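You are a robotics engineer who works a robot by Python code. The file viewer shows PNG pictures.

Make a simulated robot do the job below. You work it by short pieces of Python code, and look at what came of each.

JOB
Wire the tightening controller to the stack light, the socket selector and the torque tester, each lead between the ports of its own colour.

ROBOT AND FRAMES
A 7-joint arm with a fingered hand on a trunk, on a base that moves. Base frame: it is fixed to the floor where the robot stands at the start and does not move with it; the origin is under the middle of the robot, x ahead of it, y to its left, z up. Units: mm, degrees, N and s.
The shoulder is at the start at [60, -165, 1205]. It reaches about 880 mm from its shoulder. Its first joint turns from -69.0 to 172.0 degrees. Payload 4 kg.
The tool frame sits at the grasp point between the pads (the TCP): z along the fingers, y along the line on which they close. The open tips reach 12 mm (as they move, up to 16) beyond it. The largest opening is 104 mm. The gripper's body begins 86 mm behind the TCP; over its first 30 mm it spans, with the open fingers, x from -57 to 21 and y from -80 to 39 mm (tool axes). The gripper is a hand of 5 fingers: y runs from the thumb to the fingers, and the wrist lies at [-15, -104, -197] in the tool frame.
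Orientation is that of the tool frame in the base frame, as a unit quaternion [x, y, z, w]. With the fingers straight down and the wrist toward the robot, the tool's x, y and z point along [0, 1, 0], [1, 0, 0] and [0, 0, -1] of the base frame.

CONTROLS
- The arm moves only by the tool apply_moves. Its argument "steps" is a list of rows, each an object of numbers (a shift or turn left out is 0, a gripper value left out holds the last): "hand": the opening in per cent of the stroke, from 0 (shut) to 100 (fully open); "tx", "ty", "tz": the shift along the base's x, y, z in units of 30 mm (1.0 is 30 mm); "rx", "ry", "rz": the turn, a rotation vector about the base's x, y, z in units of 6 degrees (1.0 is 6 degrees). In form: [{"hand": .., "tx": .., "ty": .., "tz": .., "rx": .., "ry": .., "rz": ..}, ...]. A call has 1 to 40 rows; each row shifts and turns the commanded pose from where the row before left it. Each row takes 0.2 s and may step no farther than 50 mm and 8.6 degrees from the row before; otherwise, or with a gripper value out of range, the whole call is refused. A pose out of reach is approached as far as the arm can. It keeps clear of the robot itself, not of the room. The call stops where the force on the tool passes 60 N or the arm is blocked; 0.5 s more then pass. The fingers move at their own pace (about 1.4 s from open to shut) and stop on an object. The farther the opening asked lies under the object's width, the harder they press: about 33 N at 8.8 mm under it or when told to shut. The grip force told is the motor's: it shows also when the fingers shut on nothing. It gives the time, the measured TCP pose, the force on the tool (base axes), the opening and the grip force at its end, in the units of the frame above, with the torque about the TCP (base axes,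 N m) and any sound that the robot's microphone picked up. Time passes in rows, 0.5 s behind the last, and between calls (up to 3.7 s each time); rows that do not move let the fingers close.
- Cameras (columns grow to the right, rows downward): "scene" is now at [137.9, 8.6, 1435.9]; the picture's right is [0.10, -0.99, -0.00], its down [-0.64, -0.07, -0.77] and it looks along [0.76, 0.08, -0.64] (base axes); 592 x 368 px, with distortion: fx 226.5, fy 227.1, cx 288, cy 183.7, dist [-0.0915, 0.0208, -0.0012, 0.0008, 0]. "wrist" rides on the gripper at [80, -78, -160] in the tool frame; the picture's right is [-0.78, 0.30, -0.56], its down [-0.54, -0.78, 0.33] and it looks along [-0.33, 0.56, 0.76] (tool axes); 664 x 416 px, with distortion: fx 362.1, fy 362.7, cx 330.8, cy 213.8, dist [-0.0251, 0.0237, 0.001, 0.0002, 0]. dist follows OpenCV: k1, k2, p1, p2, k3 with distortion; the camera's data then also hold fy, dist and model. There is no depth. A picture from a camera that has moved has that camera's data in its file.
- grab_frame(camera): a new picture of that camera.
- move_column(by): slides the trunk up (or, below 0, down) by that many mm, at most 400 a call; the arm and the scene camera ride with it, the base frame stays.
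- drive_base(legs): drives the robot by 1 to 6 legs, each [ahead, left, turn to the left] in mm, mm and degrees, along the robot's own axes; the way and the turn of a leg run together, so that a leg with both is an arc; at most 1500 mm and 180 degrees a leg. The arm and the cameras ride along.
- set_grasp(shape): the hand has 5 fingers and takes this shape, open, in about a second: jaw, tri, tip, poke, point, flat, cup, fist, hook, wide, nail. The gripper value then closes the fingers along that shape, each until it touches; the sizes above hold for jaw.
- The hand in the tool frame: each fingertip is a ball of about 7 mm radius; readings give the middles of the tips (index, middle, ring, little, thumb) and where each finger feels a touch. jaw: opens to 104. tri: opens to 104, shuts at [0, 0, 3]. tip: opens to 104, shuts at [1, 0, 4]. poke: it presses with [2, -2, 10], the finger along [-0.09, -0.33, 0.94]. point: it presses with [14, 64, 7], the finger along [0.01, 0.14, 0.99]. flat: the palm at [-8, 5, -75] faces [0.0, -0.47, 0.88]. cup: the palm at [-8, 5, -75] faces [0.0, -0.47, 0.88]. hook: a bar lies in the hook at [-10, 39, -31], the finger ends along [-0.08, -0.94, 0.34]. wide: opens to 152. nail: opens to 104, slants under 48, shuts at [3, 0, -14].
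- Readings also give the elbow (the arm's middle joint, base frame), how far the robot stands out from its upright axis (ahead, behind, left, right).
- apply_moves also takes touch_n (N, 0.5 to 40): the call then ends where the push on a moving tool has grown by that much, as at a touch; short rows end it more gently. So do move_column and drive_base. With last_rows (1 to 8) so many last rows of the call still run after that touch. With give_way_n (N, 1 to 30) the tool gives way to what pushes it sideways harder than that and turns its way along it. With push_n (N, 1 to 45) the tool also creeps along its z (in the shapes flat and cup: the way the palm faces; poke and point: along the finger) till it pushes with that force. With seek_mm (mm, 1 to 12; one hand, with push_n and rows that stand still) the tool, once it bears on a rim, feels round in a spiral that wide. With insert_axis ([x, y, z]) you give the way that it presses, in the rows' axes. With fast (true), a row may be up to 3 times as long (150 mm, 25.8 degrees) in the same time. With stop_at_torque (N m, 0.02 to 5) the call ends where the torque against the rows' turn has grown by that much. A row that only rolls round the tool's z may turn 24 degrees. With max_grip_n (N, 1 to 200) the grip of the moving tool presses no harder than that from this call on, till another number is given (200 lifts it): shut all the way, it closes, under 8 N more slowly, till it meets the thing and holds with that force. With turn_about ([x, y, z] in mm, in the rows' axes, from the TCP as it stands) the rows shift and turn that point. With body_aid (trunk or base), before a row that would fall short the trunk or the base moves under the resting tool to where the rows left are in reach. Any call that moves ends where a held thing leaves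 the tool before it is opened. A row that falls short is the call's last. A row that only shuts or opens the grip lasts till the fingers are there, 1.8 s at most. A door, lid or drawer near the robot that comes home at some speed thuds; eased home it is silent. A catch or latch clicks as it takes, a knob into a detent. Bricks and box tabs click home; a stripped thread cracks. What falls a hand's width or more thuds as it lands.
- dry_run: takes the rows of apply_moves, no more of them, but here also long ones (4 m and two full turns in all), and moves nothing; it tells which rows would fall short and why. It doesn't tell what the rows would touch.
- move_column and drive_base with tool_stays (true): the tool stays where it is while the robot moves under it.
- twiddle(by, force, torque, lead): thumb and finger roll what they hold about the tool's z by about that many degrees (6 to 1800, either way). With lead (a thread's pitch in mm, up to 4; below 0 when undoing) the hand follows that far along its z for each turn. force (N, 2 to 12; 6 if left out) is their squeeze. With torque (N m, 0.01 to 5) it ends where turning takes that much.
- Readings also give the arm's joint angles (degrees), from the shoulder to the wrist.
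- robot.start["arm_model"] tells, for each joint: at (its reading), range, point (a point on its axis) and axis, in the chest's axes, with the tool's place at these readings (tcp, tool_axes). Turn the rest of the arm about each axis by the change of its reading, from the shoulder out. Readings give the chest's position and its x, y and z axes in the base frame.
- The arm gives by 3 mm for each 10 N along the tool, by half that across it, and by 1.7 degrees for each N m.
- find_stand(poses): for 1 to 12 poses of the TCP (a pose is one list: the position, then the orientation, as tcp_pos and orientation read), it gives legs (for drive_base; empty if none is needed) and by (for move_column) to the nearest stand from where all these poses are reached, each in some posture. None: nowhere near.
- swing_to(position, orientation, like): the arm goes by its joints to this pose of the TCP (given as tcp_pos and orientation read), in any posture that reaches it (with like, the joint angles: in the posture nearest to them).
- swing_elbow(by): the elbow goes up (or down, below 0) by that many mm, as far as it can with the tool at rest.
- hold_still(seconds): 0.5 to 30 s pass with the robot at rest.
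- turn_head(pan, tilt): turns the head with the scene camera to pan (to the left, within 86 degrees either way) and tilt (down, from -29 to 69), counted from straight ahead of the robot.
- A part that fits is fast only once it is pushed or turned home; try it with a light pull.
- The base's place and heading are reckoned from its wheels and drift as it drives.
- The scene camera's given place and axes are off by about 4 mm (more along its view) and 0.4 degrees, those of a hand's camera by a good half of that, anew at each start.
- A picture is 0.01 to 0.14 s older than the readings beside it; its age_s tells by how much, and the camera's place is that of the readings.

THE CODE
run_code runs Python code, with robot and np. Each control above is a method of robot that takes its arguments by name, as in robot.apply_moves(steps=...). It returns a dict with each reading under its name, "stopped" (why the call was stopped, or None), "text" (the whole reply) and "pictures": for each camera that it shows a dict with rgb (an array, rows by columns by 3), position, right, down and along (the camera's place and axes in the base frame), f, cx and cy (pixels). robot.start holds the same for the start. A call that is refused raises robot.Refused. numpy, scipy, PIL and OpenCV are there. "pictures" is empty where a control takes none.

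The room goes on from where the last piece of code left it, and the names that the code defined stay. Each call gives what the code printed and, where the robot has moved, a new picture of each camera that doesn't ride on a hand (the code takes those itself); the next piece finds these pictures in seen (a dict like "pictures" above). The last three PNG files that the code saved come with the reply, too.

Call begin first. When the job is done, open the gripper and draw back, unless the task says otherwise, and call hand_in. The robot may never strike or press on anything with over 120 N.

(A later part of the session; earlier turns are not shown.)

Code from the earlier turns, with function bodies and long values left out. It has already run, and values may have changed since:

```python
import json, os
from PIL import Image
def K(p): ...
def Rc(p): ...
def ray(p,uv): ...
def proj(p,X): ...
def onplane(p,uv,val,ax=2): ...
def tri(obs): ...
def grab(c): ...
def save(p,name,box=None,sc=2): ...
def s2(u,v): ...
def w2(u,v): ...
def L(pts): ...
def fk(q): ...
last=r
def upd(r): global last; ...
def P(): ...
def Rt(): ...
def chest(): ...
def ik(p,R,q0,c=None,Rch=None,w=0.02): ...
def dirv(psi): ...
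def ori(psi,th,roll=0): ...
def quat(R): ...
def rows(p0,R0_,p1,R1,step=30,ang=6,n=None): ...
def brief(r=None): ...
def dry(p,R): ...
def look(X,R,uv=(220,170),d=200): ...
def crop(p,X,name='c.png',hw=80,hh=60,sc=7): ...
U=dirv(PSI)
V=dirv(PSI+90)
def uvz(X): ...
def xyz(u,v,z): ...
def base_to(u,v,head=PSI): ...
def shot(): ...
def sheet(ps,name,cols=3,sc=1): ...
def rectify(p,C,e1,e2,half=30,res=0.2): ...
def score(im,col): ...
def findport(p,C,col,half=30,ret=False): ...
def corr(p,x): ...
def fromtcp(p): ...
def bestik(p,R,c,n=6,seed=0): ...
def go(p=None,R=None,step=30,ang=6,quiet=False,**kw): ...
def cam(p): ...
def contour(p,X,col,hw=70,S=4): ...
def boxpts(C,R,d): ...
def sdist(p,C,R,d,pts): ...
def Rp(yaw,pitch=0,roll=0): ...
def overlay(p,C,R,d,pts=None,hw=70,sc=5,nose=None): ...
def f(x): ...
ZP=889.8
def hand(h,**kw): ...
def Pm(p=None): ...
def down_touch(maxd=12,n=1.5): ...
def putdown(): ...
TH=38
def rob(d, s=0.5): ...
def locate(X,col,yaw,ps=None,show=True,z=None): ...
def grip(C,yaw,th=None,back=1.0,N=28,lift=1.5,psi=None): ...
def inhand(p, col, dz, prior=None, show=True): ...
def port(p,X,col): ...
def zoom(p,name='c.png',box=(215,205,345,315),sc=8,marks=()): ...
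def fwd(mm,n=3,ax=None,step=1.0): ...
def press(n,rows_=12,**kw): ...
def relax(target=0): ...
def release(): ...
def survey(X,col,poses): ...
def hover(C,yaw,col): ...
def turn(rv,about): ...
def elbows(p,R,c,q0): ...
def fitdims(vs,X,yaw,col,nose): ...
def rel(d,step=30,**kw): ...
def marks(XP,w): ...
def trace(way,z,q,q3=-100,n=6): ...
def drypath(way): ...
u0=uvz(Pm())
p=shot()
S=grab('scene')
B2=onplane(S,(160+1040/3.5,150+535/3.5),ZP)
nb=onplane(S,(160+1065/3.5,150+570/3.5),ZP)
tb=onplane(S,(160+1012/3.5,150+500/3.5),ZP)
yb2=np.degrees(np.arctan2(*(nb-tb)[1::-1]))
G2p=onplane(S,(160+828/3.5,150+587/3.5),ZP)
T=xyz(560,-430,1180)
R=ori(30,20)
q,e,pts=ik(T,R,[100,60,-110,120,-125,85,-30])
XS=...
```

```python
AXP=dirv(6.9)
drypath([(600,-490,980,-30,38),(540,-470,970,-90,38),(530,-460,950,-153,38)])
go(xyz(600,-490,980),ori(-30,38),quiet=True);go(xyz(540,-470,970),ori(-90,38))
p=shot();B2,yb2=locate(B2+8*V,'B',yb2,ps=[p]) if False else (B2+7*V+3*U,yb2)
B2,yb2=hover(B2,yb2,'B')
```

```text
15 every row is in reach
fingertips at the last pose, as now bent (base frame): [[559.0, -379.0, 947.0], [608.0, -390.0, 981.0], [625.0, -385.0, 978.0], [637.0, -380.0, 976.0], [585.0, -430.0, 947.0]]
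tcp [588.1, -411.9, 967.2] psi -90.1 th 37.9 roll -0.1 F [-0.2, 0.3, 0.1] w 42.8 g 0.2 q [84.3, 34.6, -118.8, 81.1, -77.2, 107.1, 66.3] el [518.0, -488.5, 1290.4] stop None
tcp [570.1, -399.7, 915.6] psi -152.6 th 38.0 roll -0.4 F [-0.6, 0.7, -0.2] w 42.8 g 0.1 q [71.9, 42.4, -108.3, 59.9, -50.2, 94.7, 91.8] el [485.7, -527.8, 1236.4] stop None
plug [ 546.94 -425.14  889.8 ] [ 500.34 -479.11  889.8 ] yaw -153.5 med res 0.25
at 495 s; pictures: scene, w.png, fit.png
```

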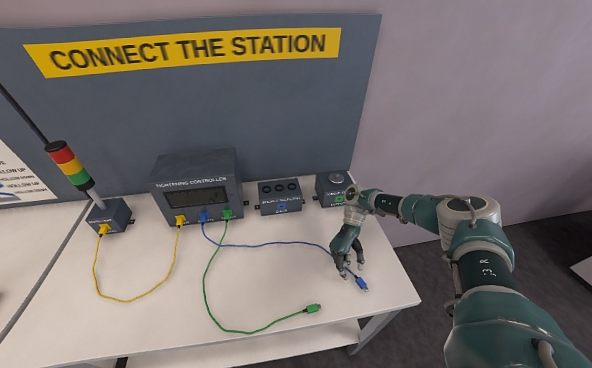

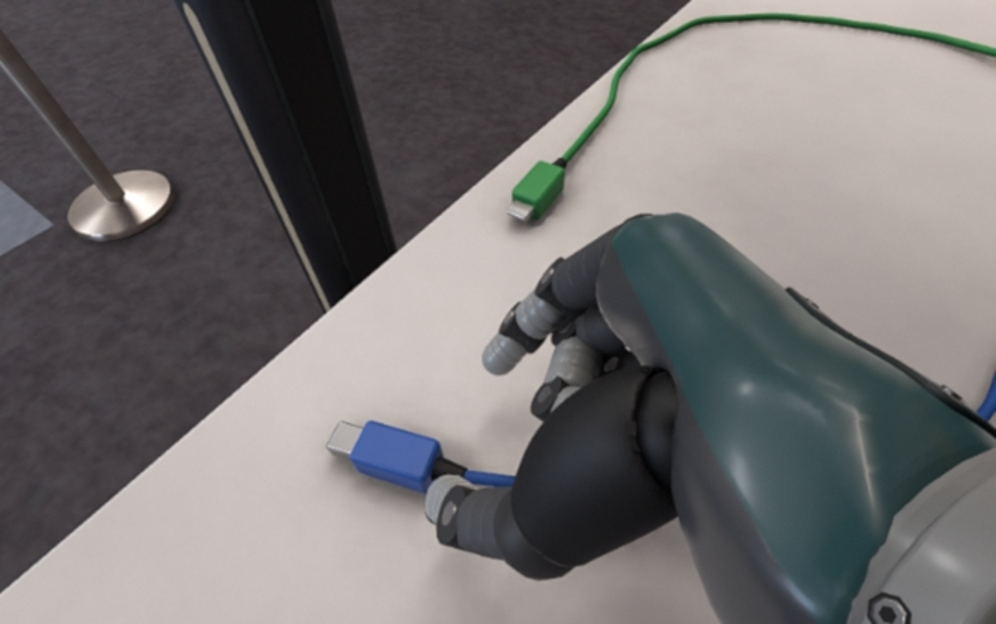

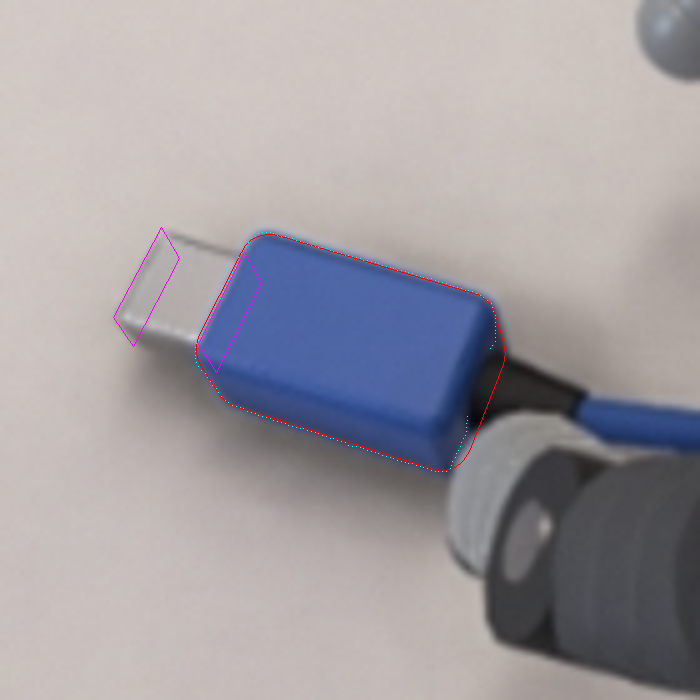

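```python
G0,G1=grip(B2,yb2,back=2,N=32)
DZ=ZP-(Pm(G1)[2]+Pm(G0)[2])/2;print(DZ);inhand(G1,'B',DZ)
rel([0,0,36],step=5)
for a,ps in [((555,-495,930),-120),((620,-510,930),-80),((690,-490,930),-35)]:
    r=go(xyz(*a),ori(ps,TH),step=10,ang=4,touch_n=4)
    if r['stopped']: break
p=shot();save(p,'w.png',sc=1.5)
```

```text
tcp [551.5, -422.4, 892.1] psi -153.6 th 38.0 roll 0.3 F [0.1, 0.3, 2.0] w 42.9 g 0.0 q [69.3, 45.1, -108.8, 60.9, -51.5, 92.0, 89.8] el [470.8, -545.2, 1229.9] stop stopped in row 8: the force on the tool changed by as much as was asked; the commanded pose now lies on the row's line, as far along as the tool got
   > touch: [-, -, -, -, [-4.5, -30.4, 10.1]]
   > stopped in row 8: the force on the tool changed by as much as was asked; the commanded pose now lies on the row's line, as far along as the tool got
tcp [551.4, -421.7, 893.2] psi -153.6 th 37.9 roll 0.2 F [-0.24, -0.21, 0.25] w 12.9 g 32.0 q [69.4, 45.3, -108.7, 61.2, -51.4, 92.1, 90.0] el [468.0, -544.6, 1232.1] stop None
   > touch: [[0.2, 12.4, 3.1], -, -, -, [-0.1, -5.8, 2.1]]
[[0.6, 14.9, 4.1], [-8.6, -3.3, -56.1], [-24.8, -5.6, -63.9], [-37.0, -7.3, -69.0], [-0.2, -11.4, 2.3]]
-2.869770522847489
plug [ 499.34 -476.49  889.95] yaw,pitch,roll [-145.78    1.54    0.79] grow -0.03 in tool [2.15 1.83 5.35] nose [ 475.32 -489.44  890.68]
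tcp [605.4, -433.1, 931.5] psi -120.2 th 38.4 roll -0.1 F [-0.5, -0.3, -1.1] w 13.1 g 31.8 q [75.7, 33.7, -112.7, 55.1, -66.4, 107.1, 70.0] el [509.7, -482.6, 1244.2] stop None
   > touch: [[-0.2, 11.1, 2.9], -, -, -, [1.2, -6.8, 2.0]]
tcp [670.4, -446.1, 930.4] psi -80.2 th 37.4 roll 0.3 F [-0.3, 0.1, 0.3] w 13.1 g 32.5 q [79.9, 27.4, -120.7, 60.1, -87.4, 104.7, 43.9] el [527.9, -450.0, 1260.6] stop None
   > touch: [[-0.5, 11.0, 2.7], -, -, -, [-0.1, -7.2, 2.3]]
tcp [733.9, -417.3, 930.6] psi -34.7 th 38.1 roll -0.1 F [1.0, -0.7, -0.1] w 12.8 g 32.0 q [85.9, 27.0, -129.2, 78.0, -112.7, 93.4, 25.3] el [532.3, -447.4, 1286.2] stop None
   > touch: [[-0.9, 10.7, 3.5], -, -, -, [-0.3, -7.0, 1.9]]
at 514 s; pictures: scene, c.png, w.png
```

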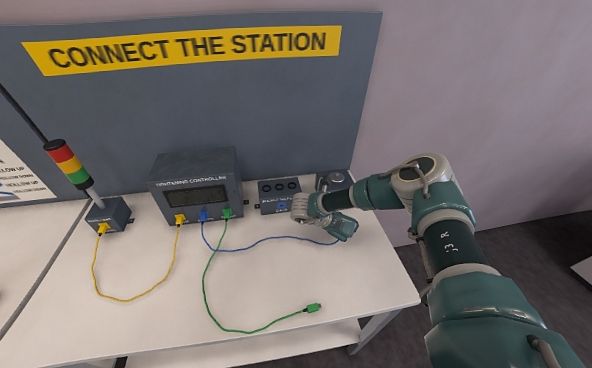

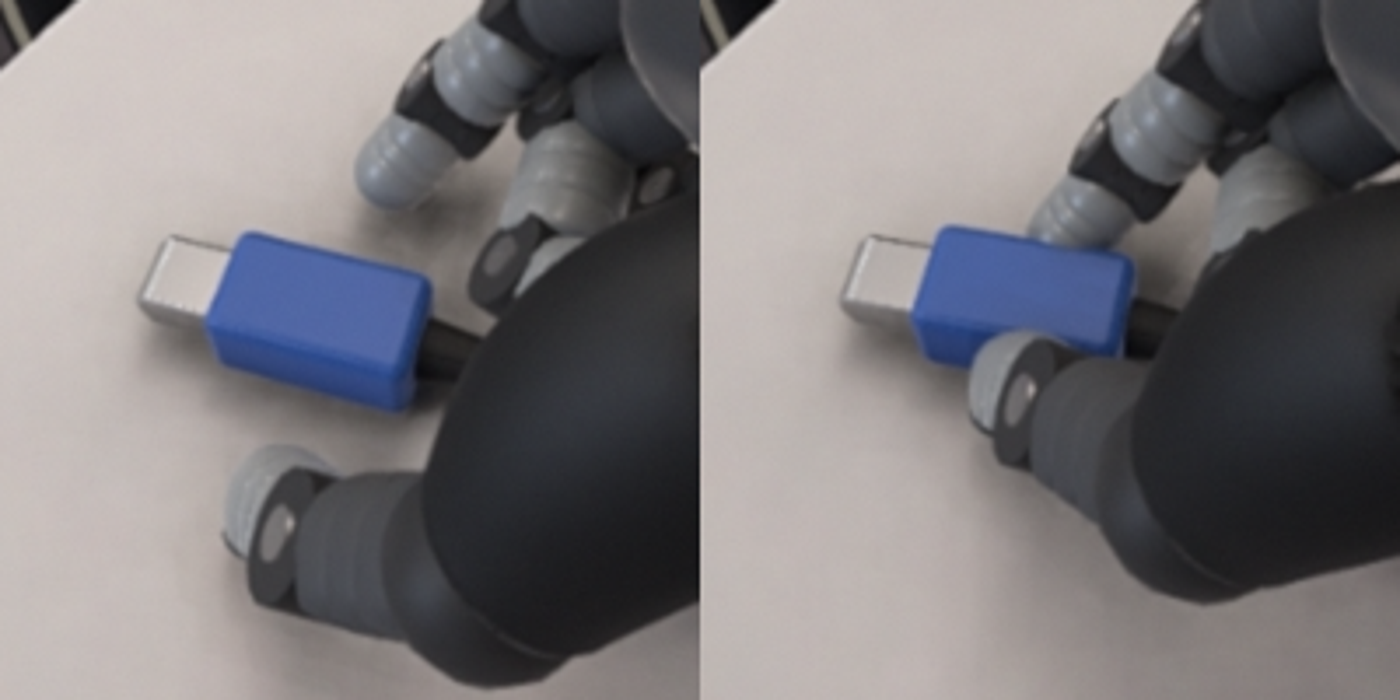

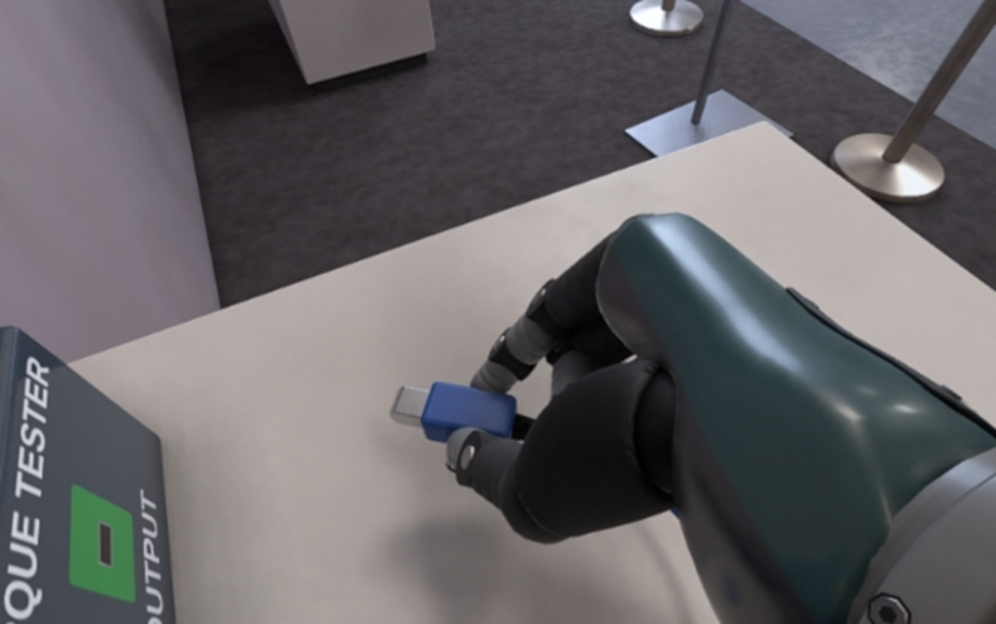

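```python
r=go(xyz(728,-545,930),ori(-45,TH),step=6,ang=3,touch_n=2.5)
S1=grab('scene')
r=go(xyz(738,-470,930),ori(15,TH),step=8,ang=5,touch_n=4)
S2=grab('scene')
sheet([S1['rgb'][170:350,170:400],S2['rgb'][170:350,170:400]],'s.png',2,3.5)
```

```text
tcp [781.0, -467.3, 926.4] psi -44.8 th 38.1 roll 0.2 F [-0.5, 0.1, -0.4] w 12.8 g 31.9 q [81.8, 24.3, -126.8, 56.1, -108.0, 91.4, 15.6] el [532.1, -429.4, 1265.2] stop None
   > touch: [[0.3, 11.3, 2.9], -, -, -, [-0.1, -7.0, 1.9]]
tcp [781.7, -390.9, 932.4] psi 14.9 th 37.7 roll 0.0 F [-0.6, -0.1, 0.3] w 12.8 g 32.2 q [87.0, 41.3, -130.2, 93.7, -150.8, 70.7, 0.7] el [496.5, -523.2, 1295.6] stop None
   > touch: [[-0.4, 9.8, 2.7], -, -, -, [0.4, -7.3, 2.6]]
at 521 s; pictures: scene, s.png
```

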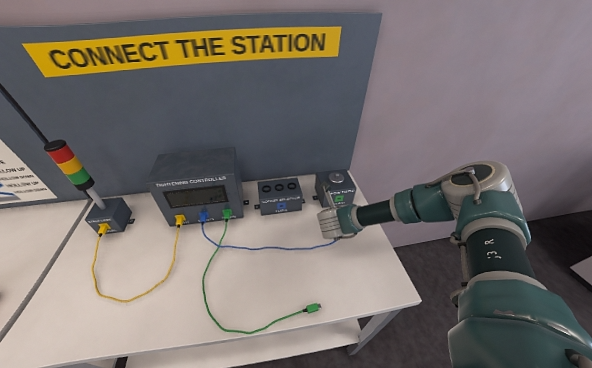

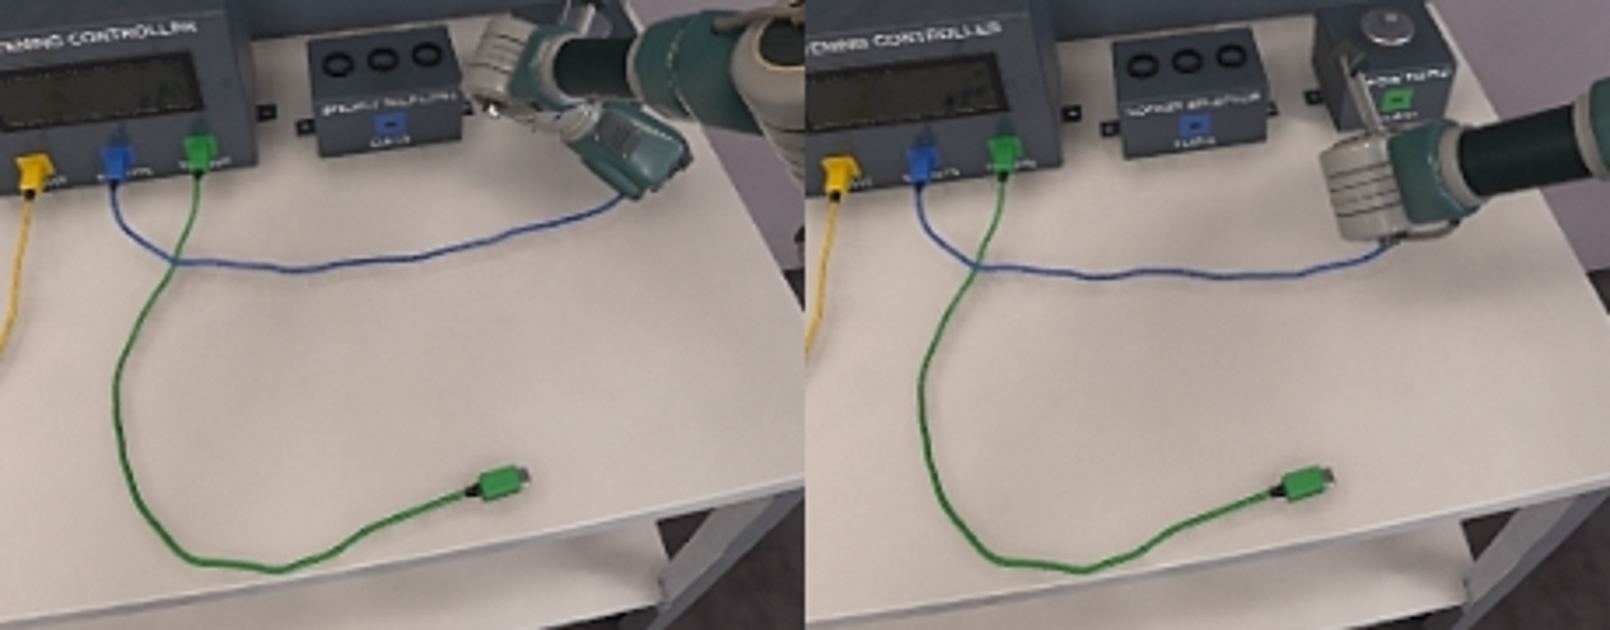

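```python
go(xyz(750,-370,930),ori(15,TH),step=10,ang=4,quiet=True)
go(xyz(755,-278,930),ori(3,TH),step=10,ang=4)
p=shot();C,e,N,im=inhand(p,'B',DZ);XP=port(p,XS,'B');Image.fromarray(im).save('fit.png');save(p,'w.png',sc=1.5)
```

```text
tcp [780.3, -197.9, 930.2] psi 3.1 th 38.4 roll -0.4 F [0.8, -0.4, 0.0] w 12.9 g 32.3 q [78.4, 11.4, -117.9, 73.9, -135.8, 90.8, 5.9] el [542.0, -353.2, 1246.5] stop None
   > touch: [[0.3, 10.7, 3.2], -, -, -, [-0.3, -6.8, 2.1]]
plug [ 759.97 -278.29  926.37] yaw,pitch,roll [8.66 2.37 0.72] grow -0.33 in tool [1.99 1.11 5.35] nose [ 787.22 -276.98  927.5 ]
port [ 810.02 -277.15  925.2 ] size 31.8 32.6 hole off [0.19 0.76]
at 526 s; pictures: scene, fit.png, w.png
```

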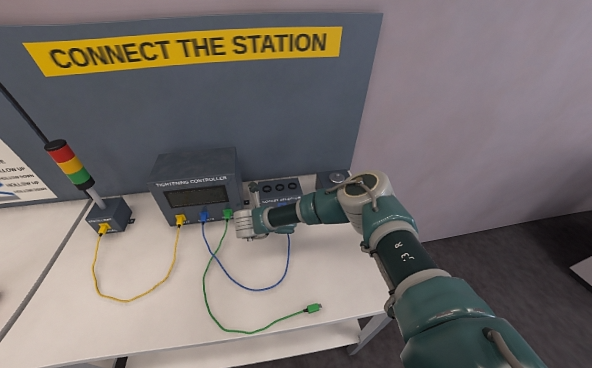

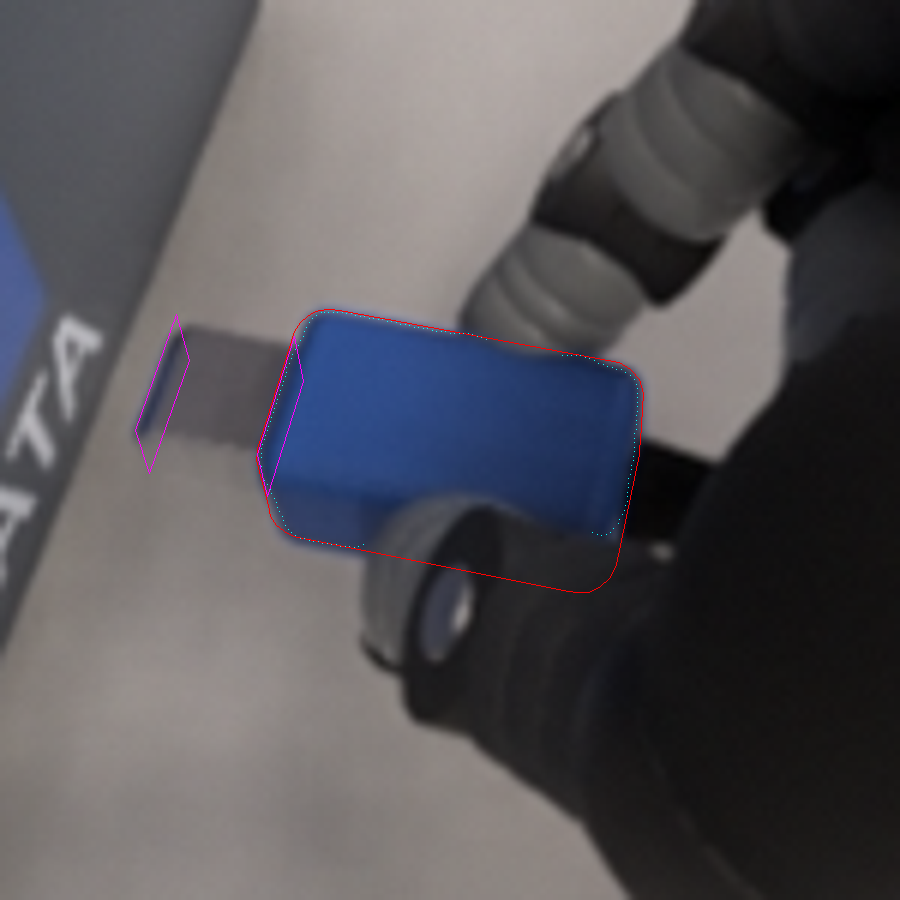

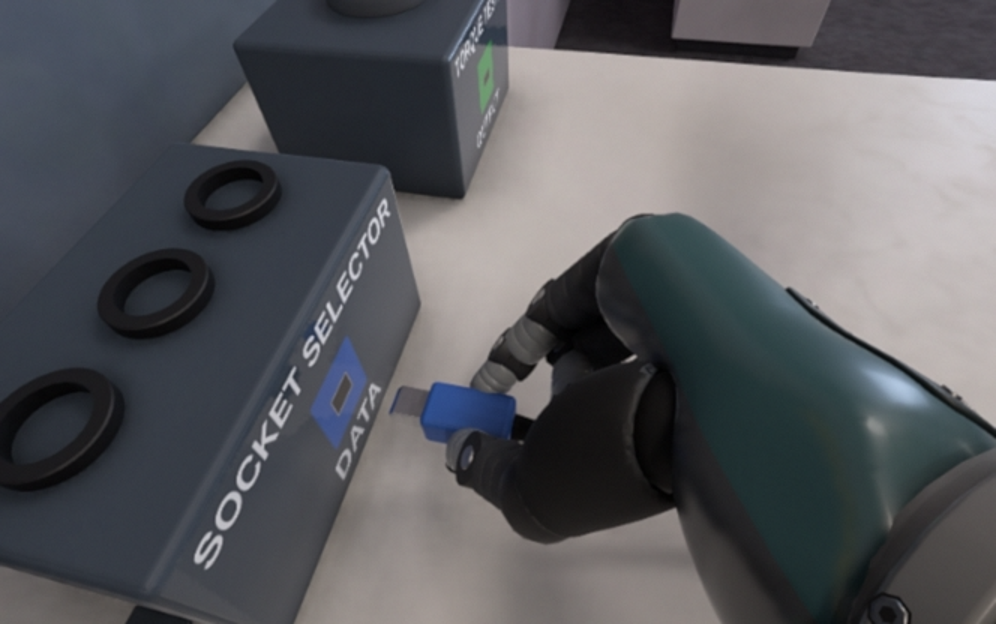

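```python
N[2]=C[2]
turn([0,0,6.9-e[0]],N-Pm(p))
rel(XP-7*AXP+[0,0,0.4]+0.8*V-N,step=4);brief()
p=shot();print(uvz(Pm(p)),Pm(p)[2]+DZ)
zz=zoom(p,box=(205,205,335,315),marks=[XP,XP-8*AXP,XP-16*AXP])
```

```text
tcp [794.7, -195.2, 927.4] psi 1.4 th 38.1 roll -0.0 F [-0.2, 0.0, 0.1] w 12.9 g 32.5 q [77.7, 9.3, -117.0, 68.0, -134.5, 89.5, 3.8] el [540.0, -338.8, 1237.9] stop None
   > touch: [[-0.5, 10.6, 2.2], -, -, -, [0.3, -6.5, 3.2]]
[ 770.91 -275.66  927.36] 924.4936893820412
at 528 s; pictures: scene, c.png
```

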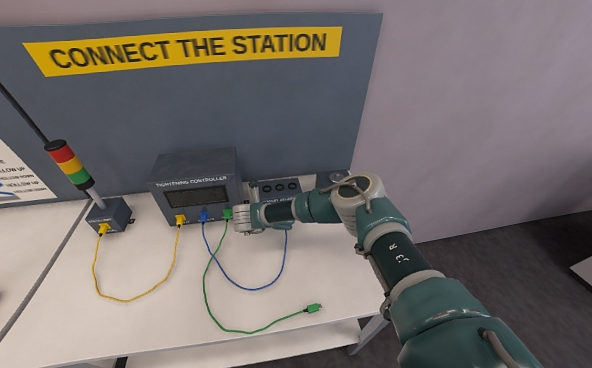

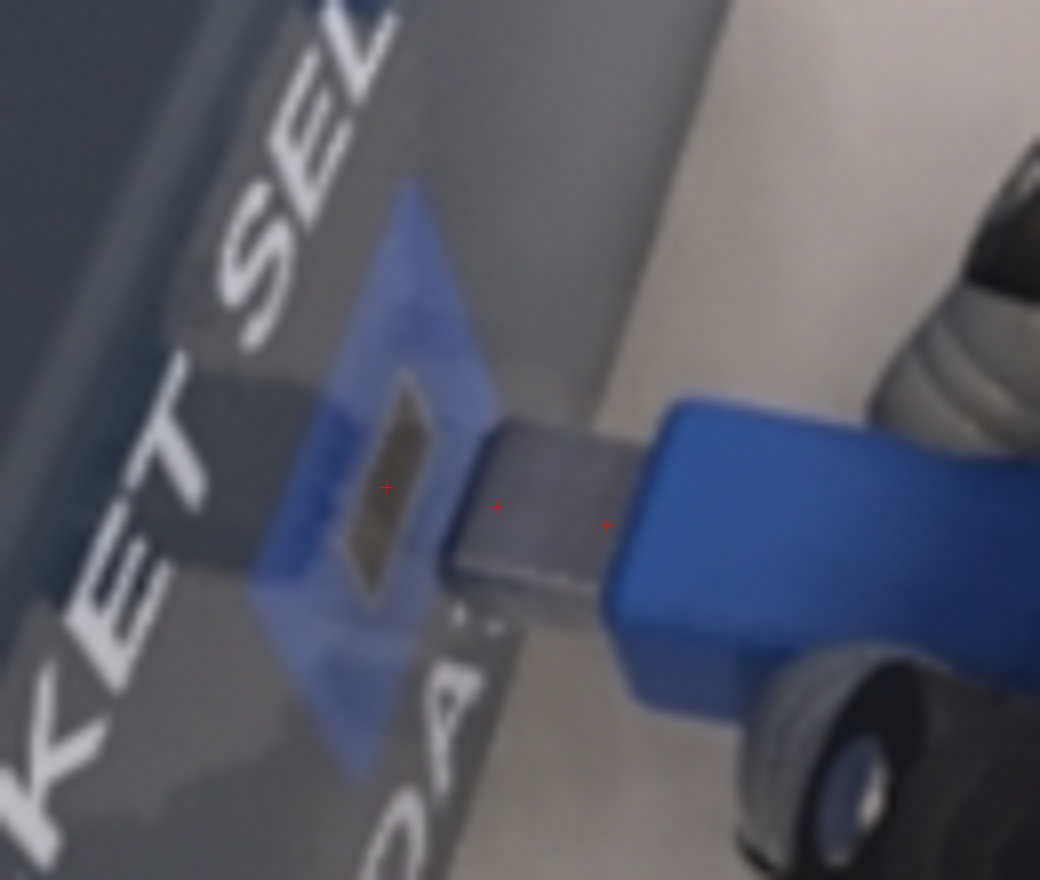

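```python
rel(-0.3*V+[0,0,1.1]);u0=uvz(Pm());print(u0)
fwd(14,2.5)
p=shot();print(uvz(Pm(p))-u0);zz=zoom(p,box=(205,205,335,315))
```

```text
[ 772.04 -276.43  929.56]
tcp [799.6, -194.8, 928.6] psi 1.4 th 38.1 roll -0.0 F [-0.5, 0.7, 0.3] w 13.1 g 31.8 q [77.7, 9.0, -116.9, 66.7, -134.5, 88.8, 2.9] el [537.7, -340.9, 1242.8] stop stopped in row 8: the force on the tool changed by as much as was asked; the commanded pose now lies on the row's line, as far along as the tool got
   > touch: [[0.3, 10.8, 2.8], -, -, -, [0.9, -6.9, 3.0]]
   > stopped in row 8: the force on the tool changed by as much as was asked; the commanded pose now lies on the row's line, as far along as the tool got
uvz [ 775.34 -275.96  928.6 ] F uvz [-0.43  0.75  0.3 ]
[ 3.6  -0.17 -1.25]
at 531 s; pictures: scene, c.png
```

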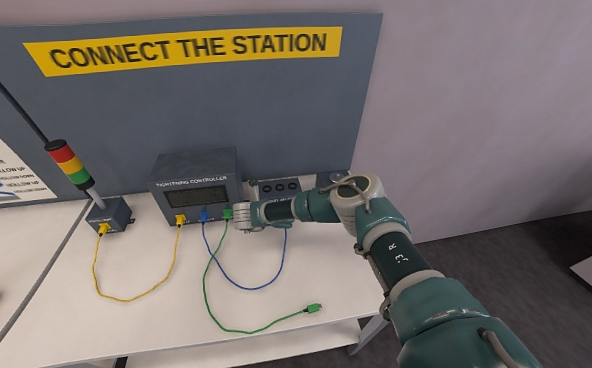

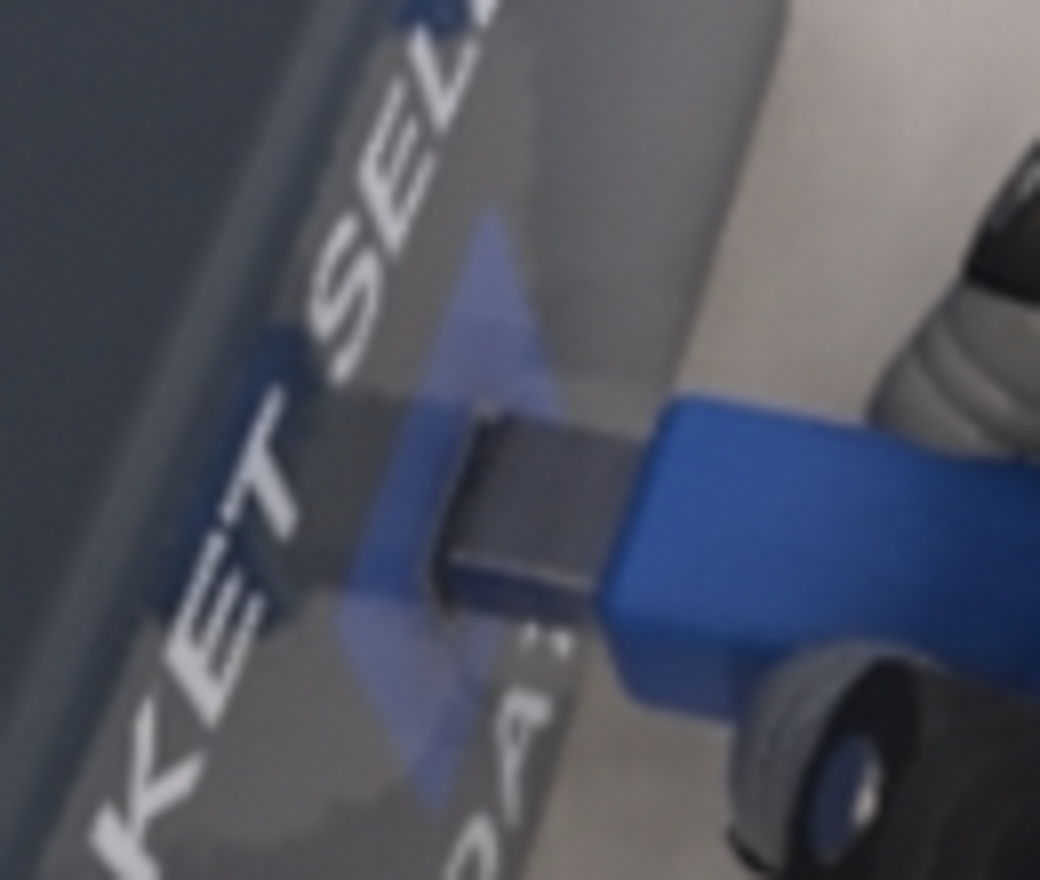

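```python
rel(0.5*V+[0,0,0.5])
press(7,7);print(uvz(Pm())-u0)
p=shot();zz=zoom(p,box=(205,205,335,315))
```

```text
tcp [806.3, -192.8, 929.8] psi 1.4 th 38.1 roll -0.0 F [-3.25, 0.37, 0.21] w 13.1 g 32.4 q [77.7, 8.4, -116.8, 65.1, -134.1, 88.2, 1.9] el [540.6, -336.5, 1243.2] stop None
   > touch: [[-0.4, 10.9, 3.2], -, -, -, [0.0, -7.3, 2.5]]
uvz [ 782.21 -274.66  929.8 ] F uvz [-3.19  0.7   0.21] T [-0.02, -0.01, -0.01]
[10.31  0.49  0.5 ]
at 533 s; pictures: scene, c.png
```

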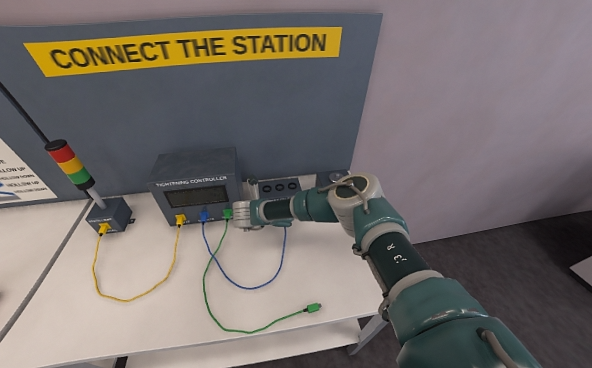

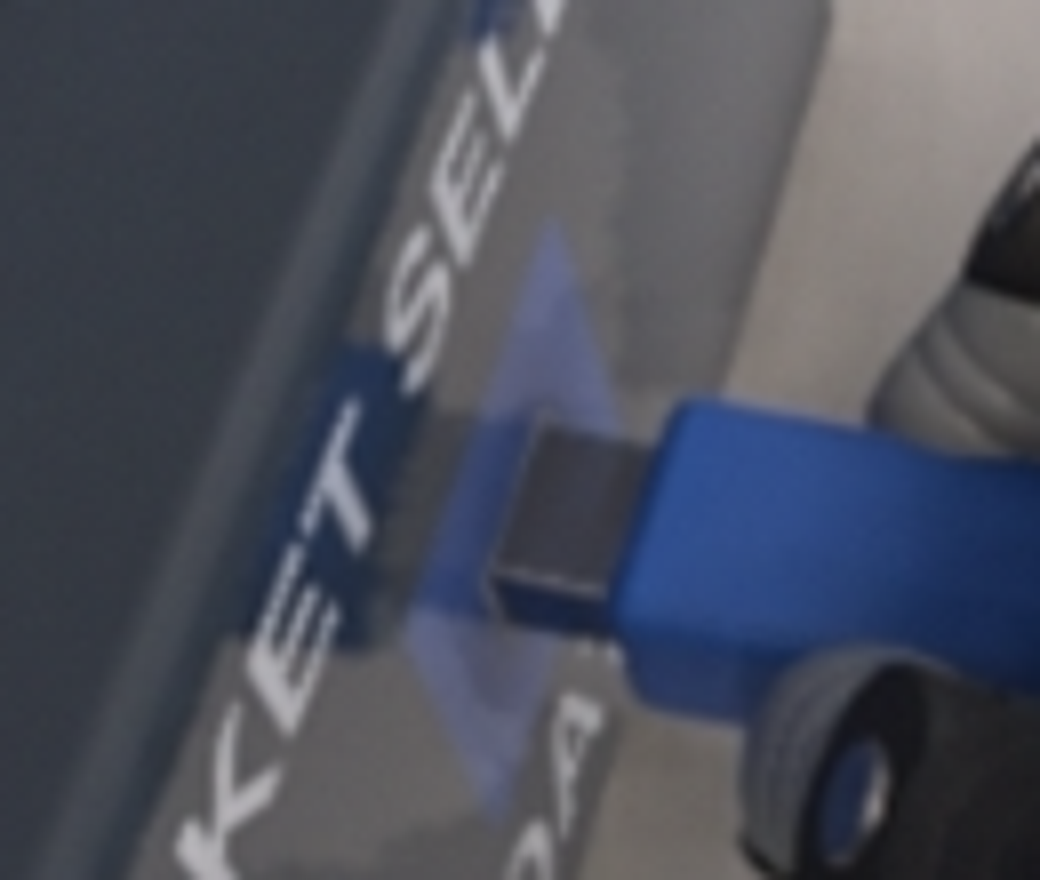

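```python
press(16,16);print(uvz(Pm())-u0)
press(16,6);print(uvz(Pm())-u0)
p=shot();zz=zoom(p)
```

```text
tcp [814.5, -192.5, 929.4] psi 1.4 th 37.9 roll -0.2 F [-11.43, -1.36, 1.76] w 15.6 g 32.8 q [77.1, 7.0, -116.6, 60.8, -133.8, 86.6, -0.3] el [538.2, -327.3, 1238.9] stop None
   > touch: [[-0.1, 12.2, 2.7], -, -, -, [-0.8, -5.6, 1.9]]
   > heard: snap
uvz [ 790.4 -275.2  929.4] F uvz [-11.51  -0.18   1.76] T [0.02, 0.02, 0.0]
[18.51  0.79 -0.15]
tcp [814.5, -192.3, 929.4] psi 1.4 th 37.9 roll -0.2 F [-15.25, -1.15, 2.45] w 15.4 g 32.5 q [77.1, 6.9, -116.6, 60.7, -133.7, 86.6, -0.3] el [539.4, -326.4, 1238.4] stop None
   > touch: [[-0.5, 12.2, 3.5], -, -, -, [0.2, -6.9, 2.2]]
uvz [ 790.42 -275.01  929.4 ] F uvz [-15.29   0.42   2.45] T [-0.03, 0.01, -0.02]
[18.58  0.99 -0.15]
at 537 s; pictures: scene, c.png
```

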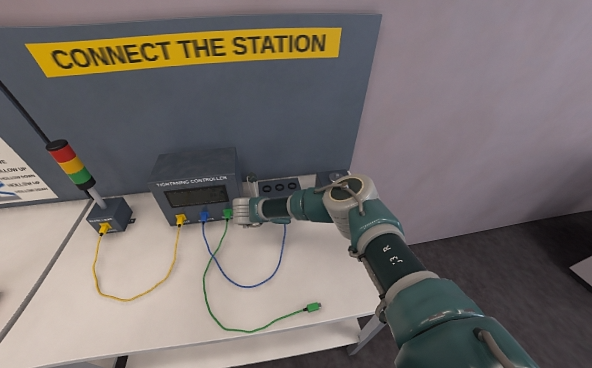

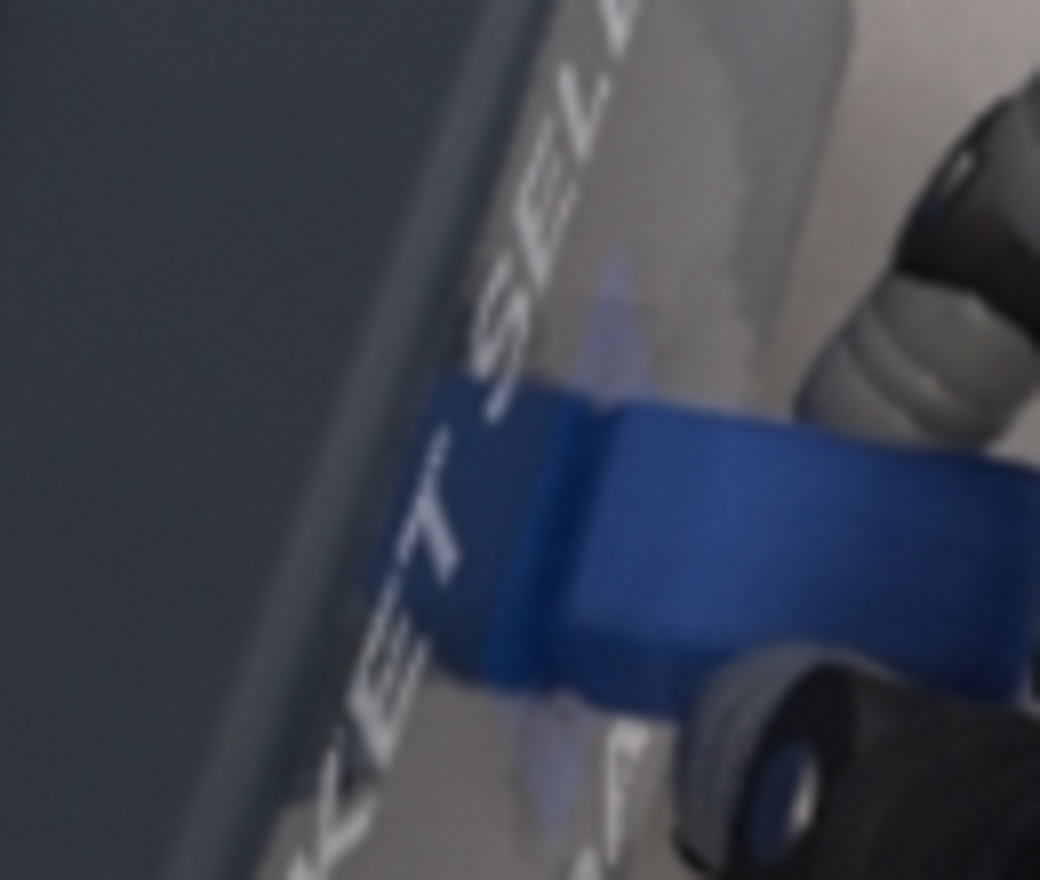

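```python
relax(3);release()
p=shot();save(p,'w.png',sc=1.5)
go(xyz(620,-350,1010),ori(0,35),quiet=True)
S=grab('scene');G2p=onplane(S,(313.5,307),ZP);print(uvz(G2p))
for bv,z in [(-100,1330),(-150,1330),(-50,1330)]:
    way=[(445,-285,945,-75,38,bv),(445,-285,945,-75,38,bv),(451,-310,892,-75,38,bv),(480,-430,935,-70,38,bv),(640,-500,935,-30,38,bv),(795,-503,929,3,38,bv)]
    print(bv,z);trace(way,z,[80,30,-118,80,-90,105,60],q3=-118,n=2)
```

```text
F [ 0.89  1.2  -1.37] pos [ 789.31 -275.42  930.01]
F [0.47 2.42 1.32] pos [ 788.27 -275.04  929.63]
tcp [756.5, -200.5, 979.5] psi 1.2 th 38.5 roll -0.1 F [0.1, -0.2, -0.4] w 42.8 g 0.0 q [83.4, 14.7, -115.6, 84.6, -132.5, 98.2, 8.5] el [546.9, -371.1, 1274.8] stop None
[ 456.08 -317.96  889.8 ]
-100 1330
   [ 445. -285.  945.  -75.   38. -100.] [  78.   27. -118.   99.  -83.  105.   80.] 0.0 [ 461. -403. 1258.]
   [ 451. -310.  892.  -75.   38. -100.] [  72.   28. -118.   92.  -90.  103.   75.] 0.0 [ 448. -409. 1225.]
   [ 480. -430.  935.  -70.   38. -100.] [  78.   45. -118.   98. -101.  106.   58.] 0.0 [ 403. -493. 1267.]
   [ 640. -500.  935.  -30.   38. -100.] [  79.   47. -118.   87. -133.   92.   15.] 0.0 [ 396. -502. 1273.]
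   [ 795. -503.  929.    3.   38. -100.] [  77.   40. -118.   63. -144.   58.  -14.] 0.0 [ 420. -472. 1263.]
-150 1330
   [ 445. -285.  945.  -75.   38. -150.] [  78.   19. -118.   95.  -78.  104.   83.] 0.0 [ 477. -408. 1255.]
   [ 451. -310.  892.  -75.   38. -150.] [  72.   20. -118.   89.  -86.  102.   78.] 0.0 [ 464. -417. 1219.]
   [ 480. -430.  935.  -70.   38. -150.] [  78.   38. -118.   98.  -96.  107.   64.] 0.0 [ 428. -511. 1261.]
   [ 640. -500.  935.  -30.   38. -150.] [  79.   42. -118.   88. -130.   96.   19.] 0.0 [ 417. -528. 1269.]
   [ 795. -503.  929.    3.   38. -150.] [  78.   37. -118.   66. -144.   64.  -11.] 0.0 [ 432. -505. 1262.]
-50 1330
   [ 445. -285.  945.  -75.   38.  -50.] [  78.   35. -118.  102.  -88.  106.   76.] 0.0 [ 440. -394. 1262.]
   [ 451. -310.  892.  -75.   38.  -50.] [  72.   35. -118.   94.  -95.  103.   70.] 0.0 [ 429. -396. 1231.]
   [ 480. -430.  935.  -70.   38.  -50.] [  78.   51. -118.   97. -105.  105.   52.] 0.0 [ 378. -468. 1272.]
   [ 640. -500.  935.  -30.   38.  -50.] [  79.   52. -118.   84. -135.   87.   10.] 0.0 [ 377. -471. 1276.]
   [ 795. -503.  929.    3.   38.  -50.] [  77.   43. -118.   58. -143.   52.  -18.] 0.0 [ 410. -434. 1262.]
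at 552 s; pictures: scene, w.png
```

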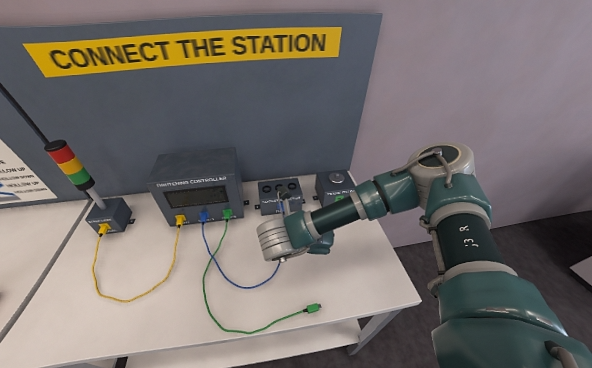

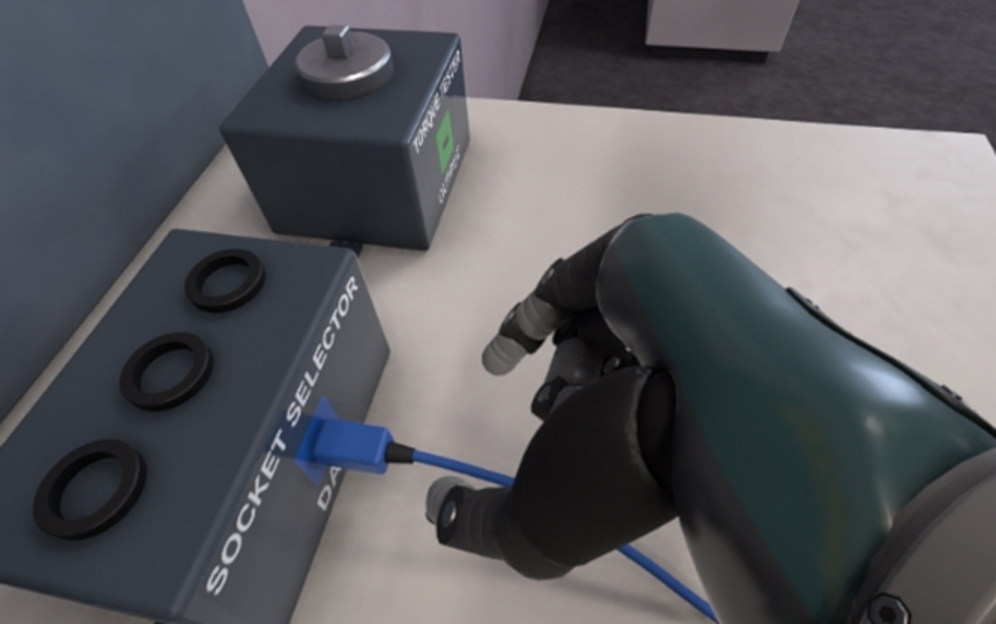

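```python
drypath([(520,-310,980,-40,38),(450,-290,945,-75,38),(456,-318,892,-75,38),(480,-430,915,-70,38),(640,-500,925,-30,38),(795,-503,929,3,38)])
go(xyz(520,-310,980),ori(-40,38),quiet=True)
G2p,yg2=hover(G2p,-75,'G')
```

```text
18 every row is in reach
fingertips at the last pose, as now bent (base frame): [[849.0, -446.0, 924.0], [809.0, -416.0, 960.0], [791.0, -414.0, 955.0], [778.0, -414.0, 954.0], [845.0, -389.0, 925.0]]
tcp [478.9, -244.3, 915.6] psi -75.0 th 37.8 roll -0.1 F [-0.1, 0.1, -0.4] w 42.8 g 0.1 q [76.3, 12.4, -119.1, 90.3, -76.1, 101.0, 85.5] el [538.0, -358.4, 1234.6] stop None
plug [ 482.04 -268.    889.8 ] [ 451.94 -316.13  889.8 ] yaw -77.9 med res 0.29
at 557 s; pictures: scene, w.png, fit.png
```

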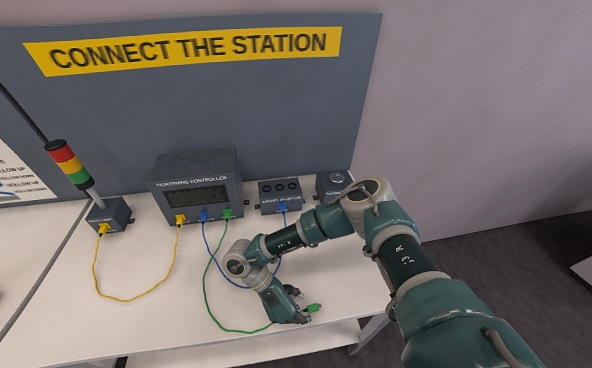

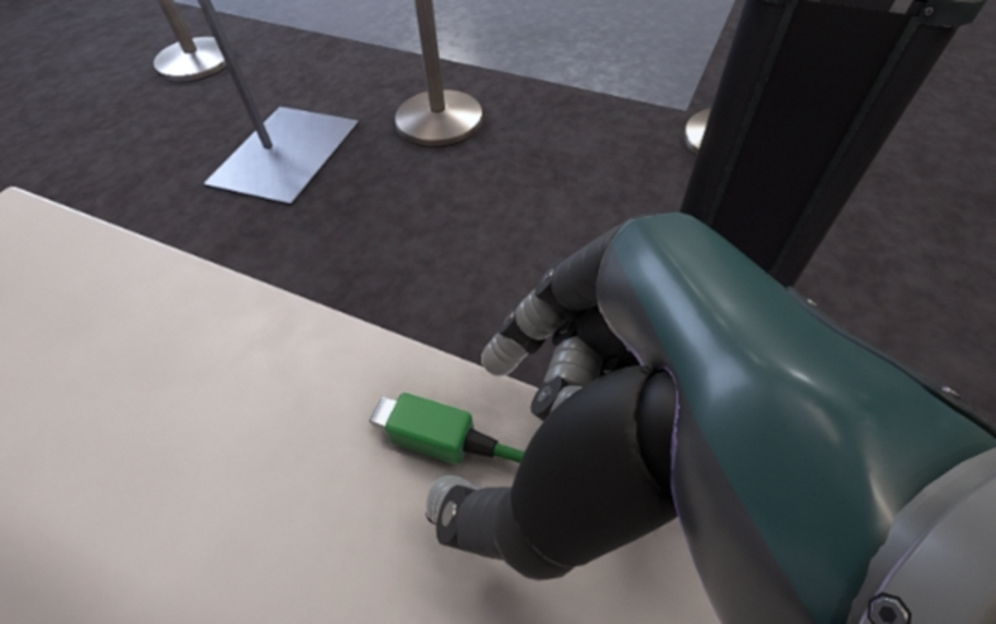

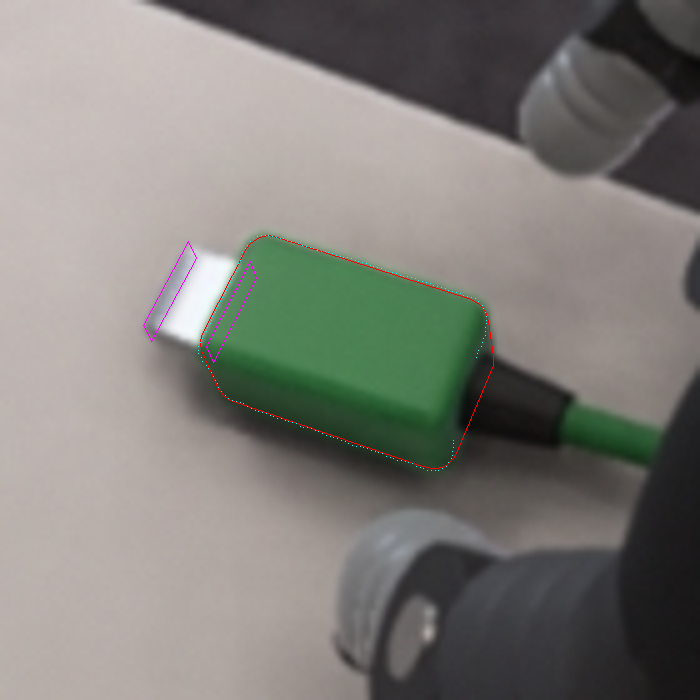

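```python
G0,G1=grip(G2p,yg2,back=2,N=32)
DZ=ZP-(Pm(G1)[2]+Pm(G0)[2])/2;print(DZ);inhand(G1,'G',DZ)
rel([0,0,18],step=5);SS=[]
for a,ps in [((480,-440,912),-75),((570,-520,915),-60),((660,-530,922),-35)]:
    r=go(xyz(*a),ori(ps,TH),step=10,ang=4,touch_n=3.5);SS.append(grab('scene')['rgb'][170:350,170:400])
    if r['stopped']: break
sheet(SS,'s.png',3,2.5)
```

```text
tcp [482.1, -264.0, 892.2] psi -77.6 th 38.2 roll 0.3 F [-0.1, 1.0, 0.7] w 42.8 g 0.1 q [74.3, 14.4, -120.5, 88.1, -77.9, 99.0, 84.4] el [533.6, -372.1, 1222.1] stop stopped in row 9: the force on the tool changed by as much as was asked; the commanded pose now lies on the row's line, as far along as the tool got
   > touch: [-, -, -, -, [-4.8, -31.1, 10.8]]
   > stopped in row 9: the force on the tool changed by as much as was asked; the commanded pose now lies on the row's line, as far along as the tool got
tcp [480.4, -264.7, 894.1] psi -77.6 th 38.2 roll 0.2 F [0.17, 0.16, -0.06] w 11.9 g 32.2 q [74.4, 14.5, -120.5, 88.4, -77.8, 99.1, 84.5] el [533.2, -373.3, 1225.2] stop None
   > touch: [[0.4, 10.9, 3.7], -, -, -, [0.9, -8.5, 2.3]]
[[0.2, 14.1, 4.2], [-8.2, -3.5, -57.7], [-25.3, -5.8, -63.6], [-37.2, -6.5, -69.0], [0.7, -11.6, 1.8]]
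-4.030902867474424
plug [ 449.58 -317.41  889.79] yaw,pitch,roll [-73.22   2.06   1.15] grow 0.08 in tool [0.93 1.36 5.89] nose [ 454.17 -341.3   890.66]
tcp [521.6, -387.2, 911.6] psi -75.1 th 37.6 roll 0.1 F [-0.4, 0.4, -0.2] w 11.9 g 32.3 q [80.5, 31.4, -125.1, 95.6, -85.5, 99.2, 72.0] el [520.5, -472.6, 1262.2] stop None
   > touch: [[0.0, 9.9, 4.1], -, -, -, [0.3, -7.7, 1.7]]
tcp [621.2, -460.9, 915.8] psi -60.2 th 38.5 roll 0.2 F [-0.2, 0.4, -0.1] w 12.0 g 31.5 q [84.7, 34.3, -130.1, 87.1, -98.7, 97.8, 48.2] el [515.6, -487.2, 1283.3] stop None
   > touch: [[0.2, 9.4, 2.7], -, -, -, [0.8, -7.8, 1.9]]
tcp [710.5, -456.7, 920.3] psi -35.0 th 37.9 roll -0.2 F [-0.5, 1.1, 0.6] w 12.0 g 31.5 q [84.5, 34.1, -128.6, 83.5, -117.4, 92.9, 26.5] el [515.5, -483.1, 1281.9] stop None
   > touch: [[1.5, 10.0, 2.7], -, -, -, [1.5, -7.7, 2.2]]
at 581 s; pictures: scene, c.png, s.png
```

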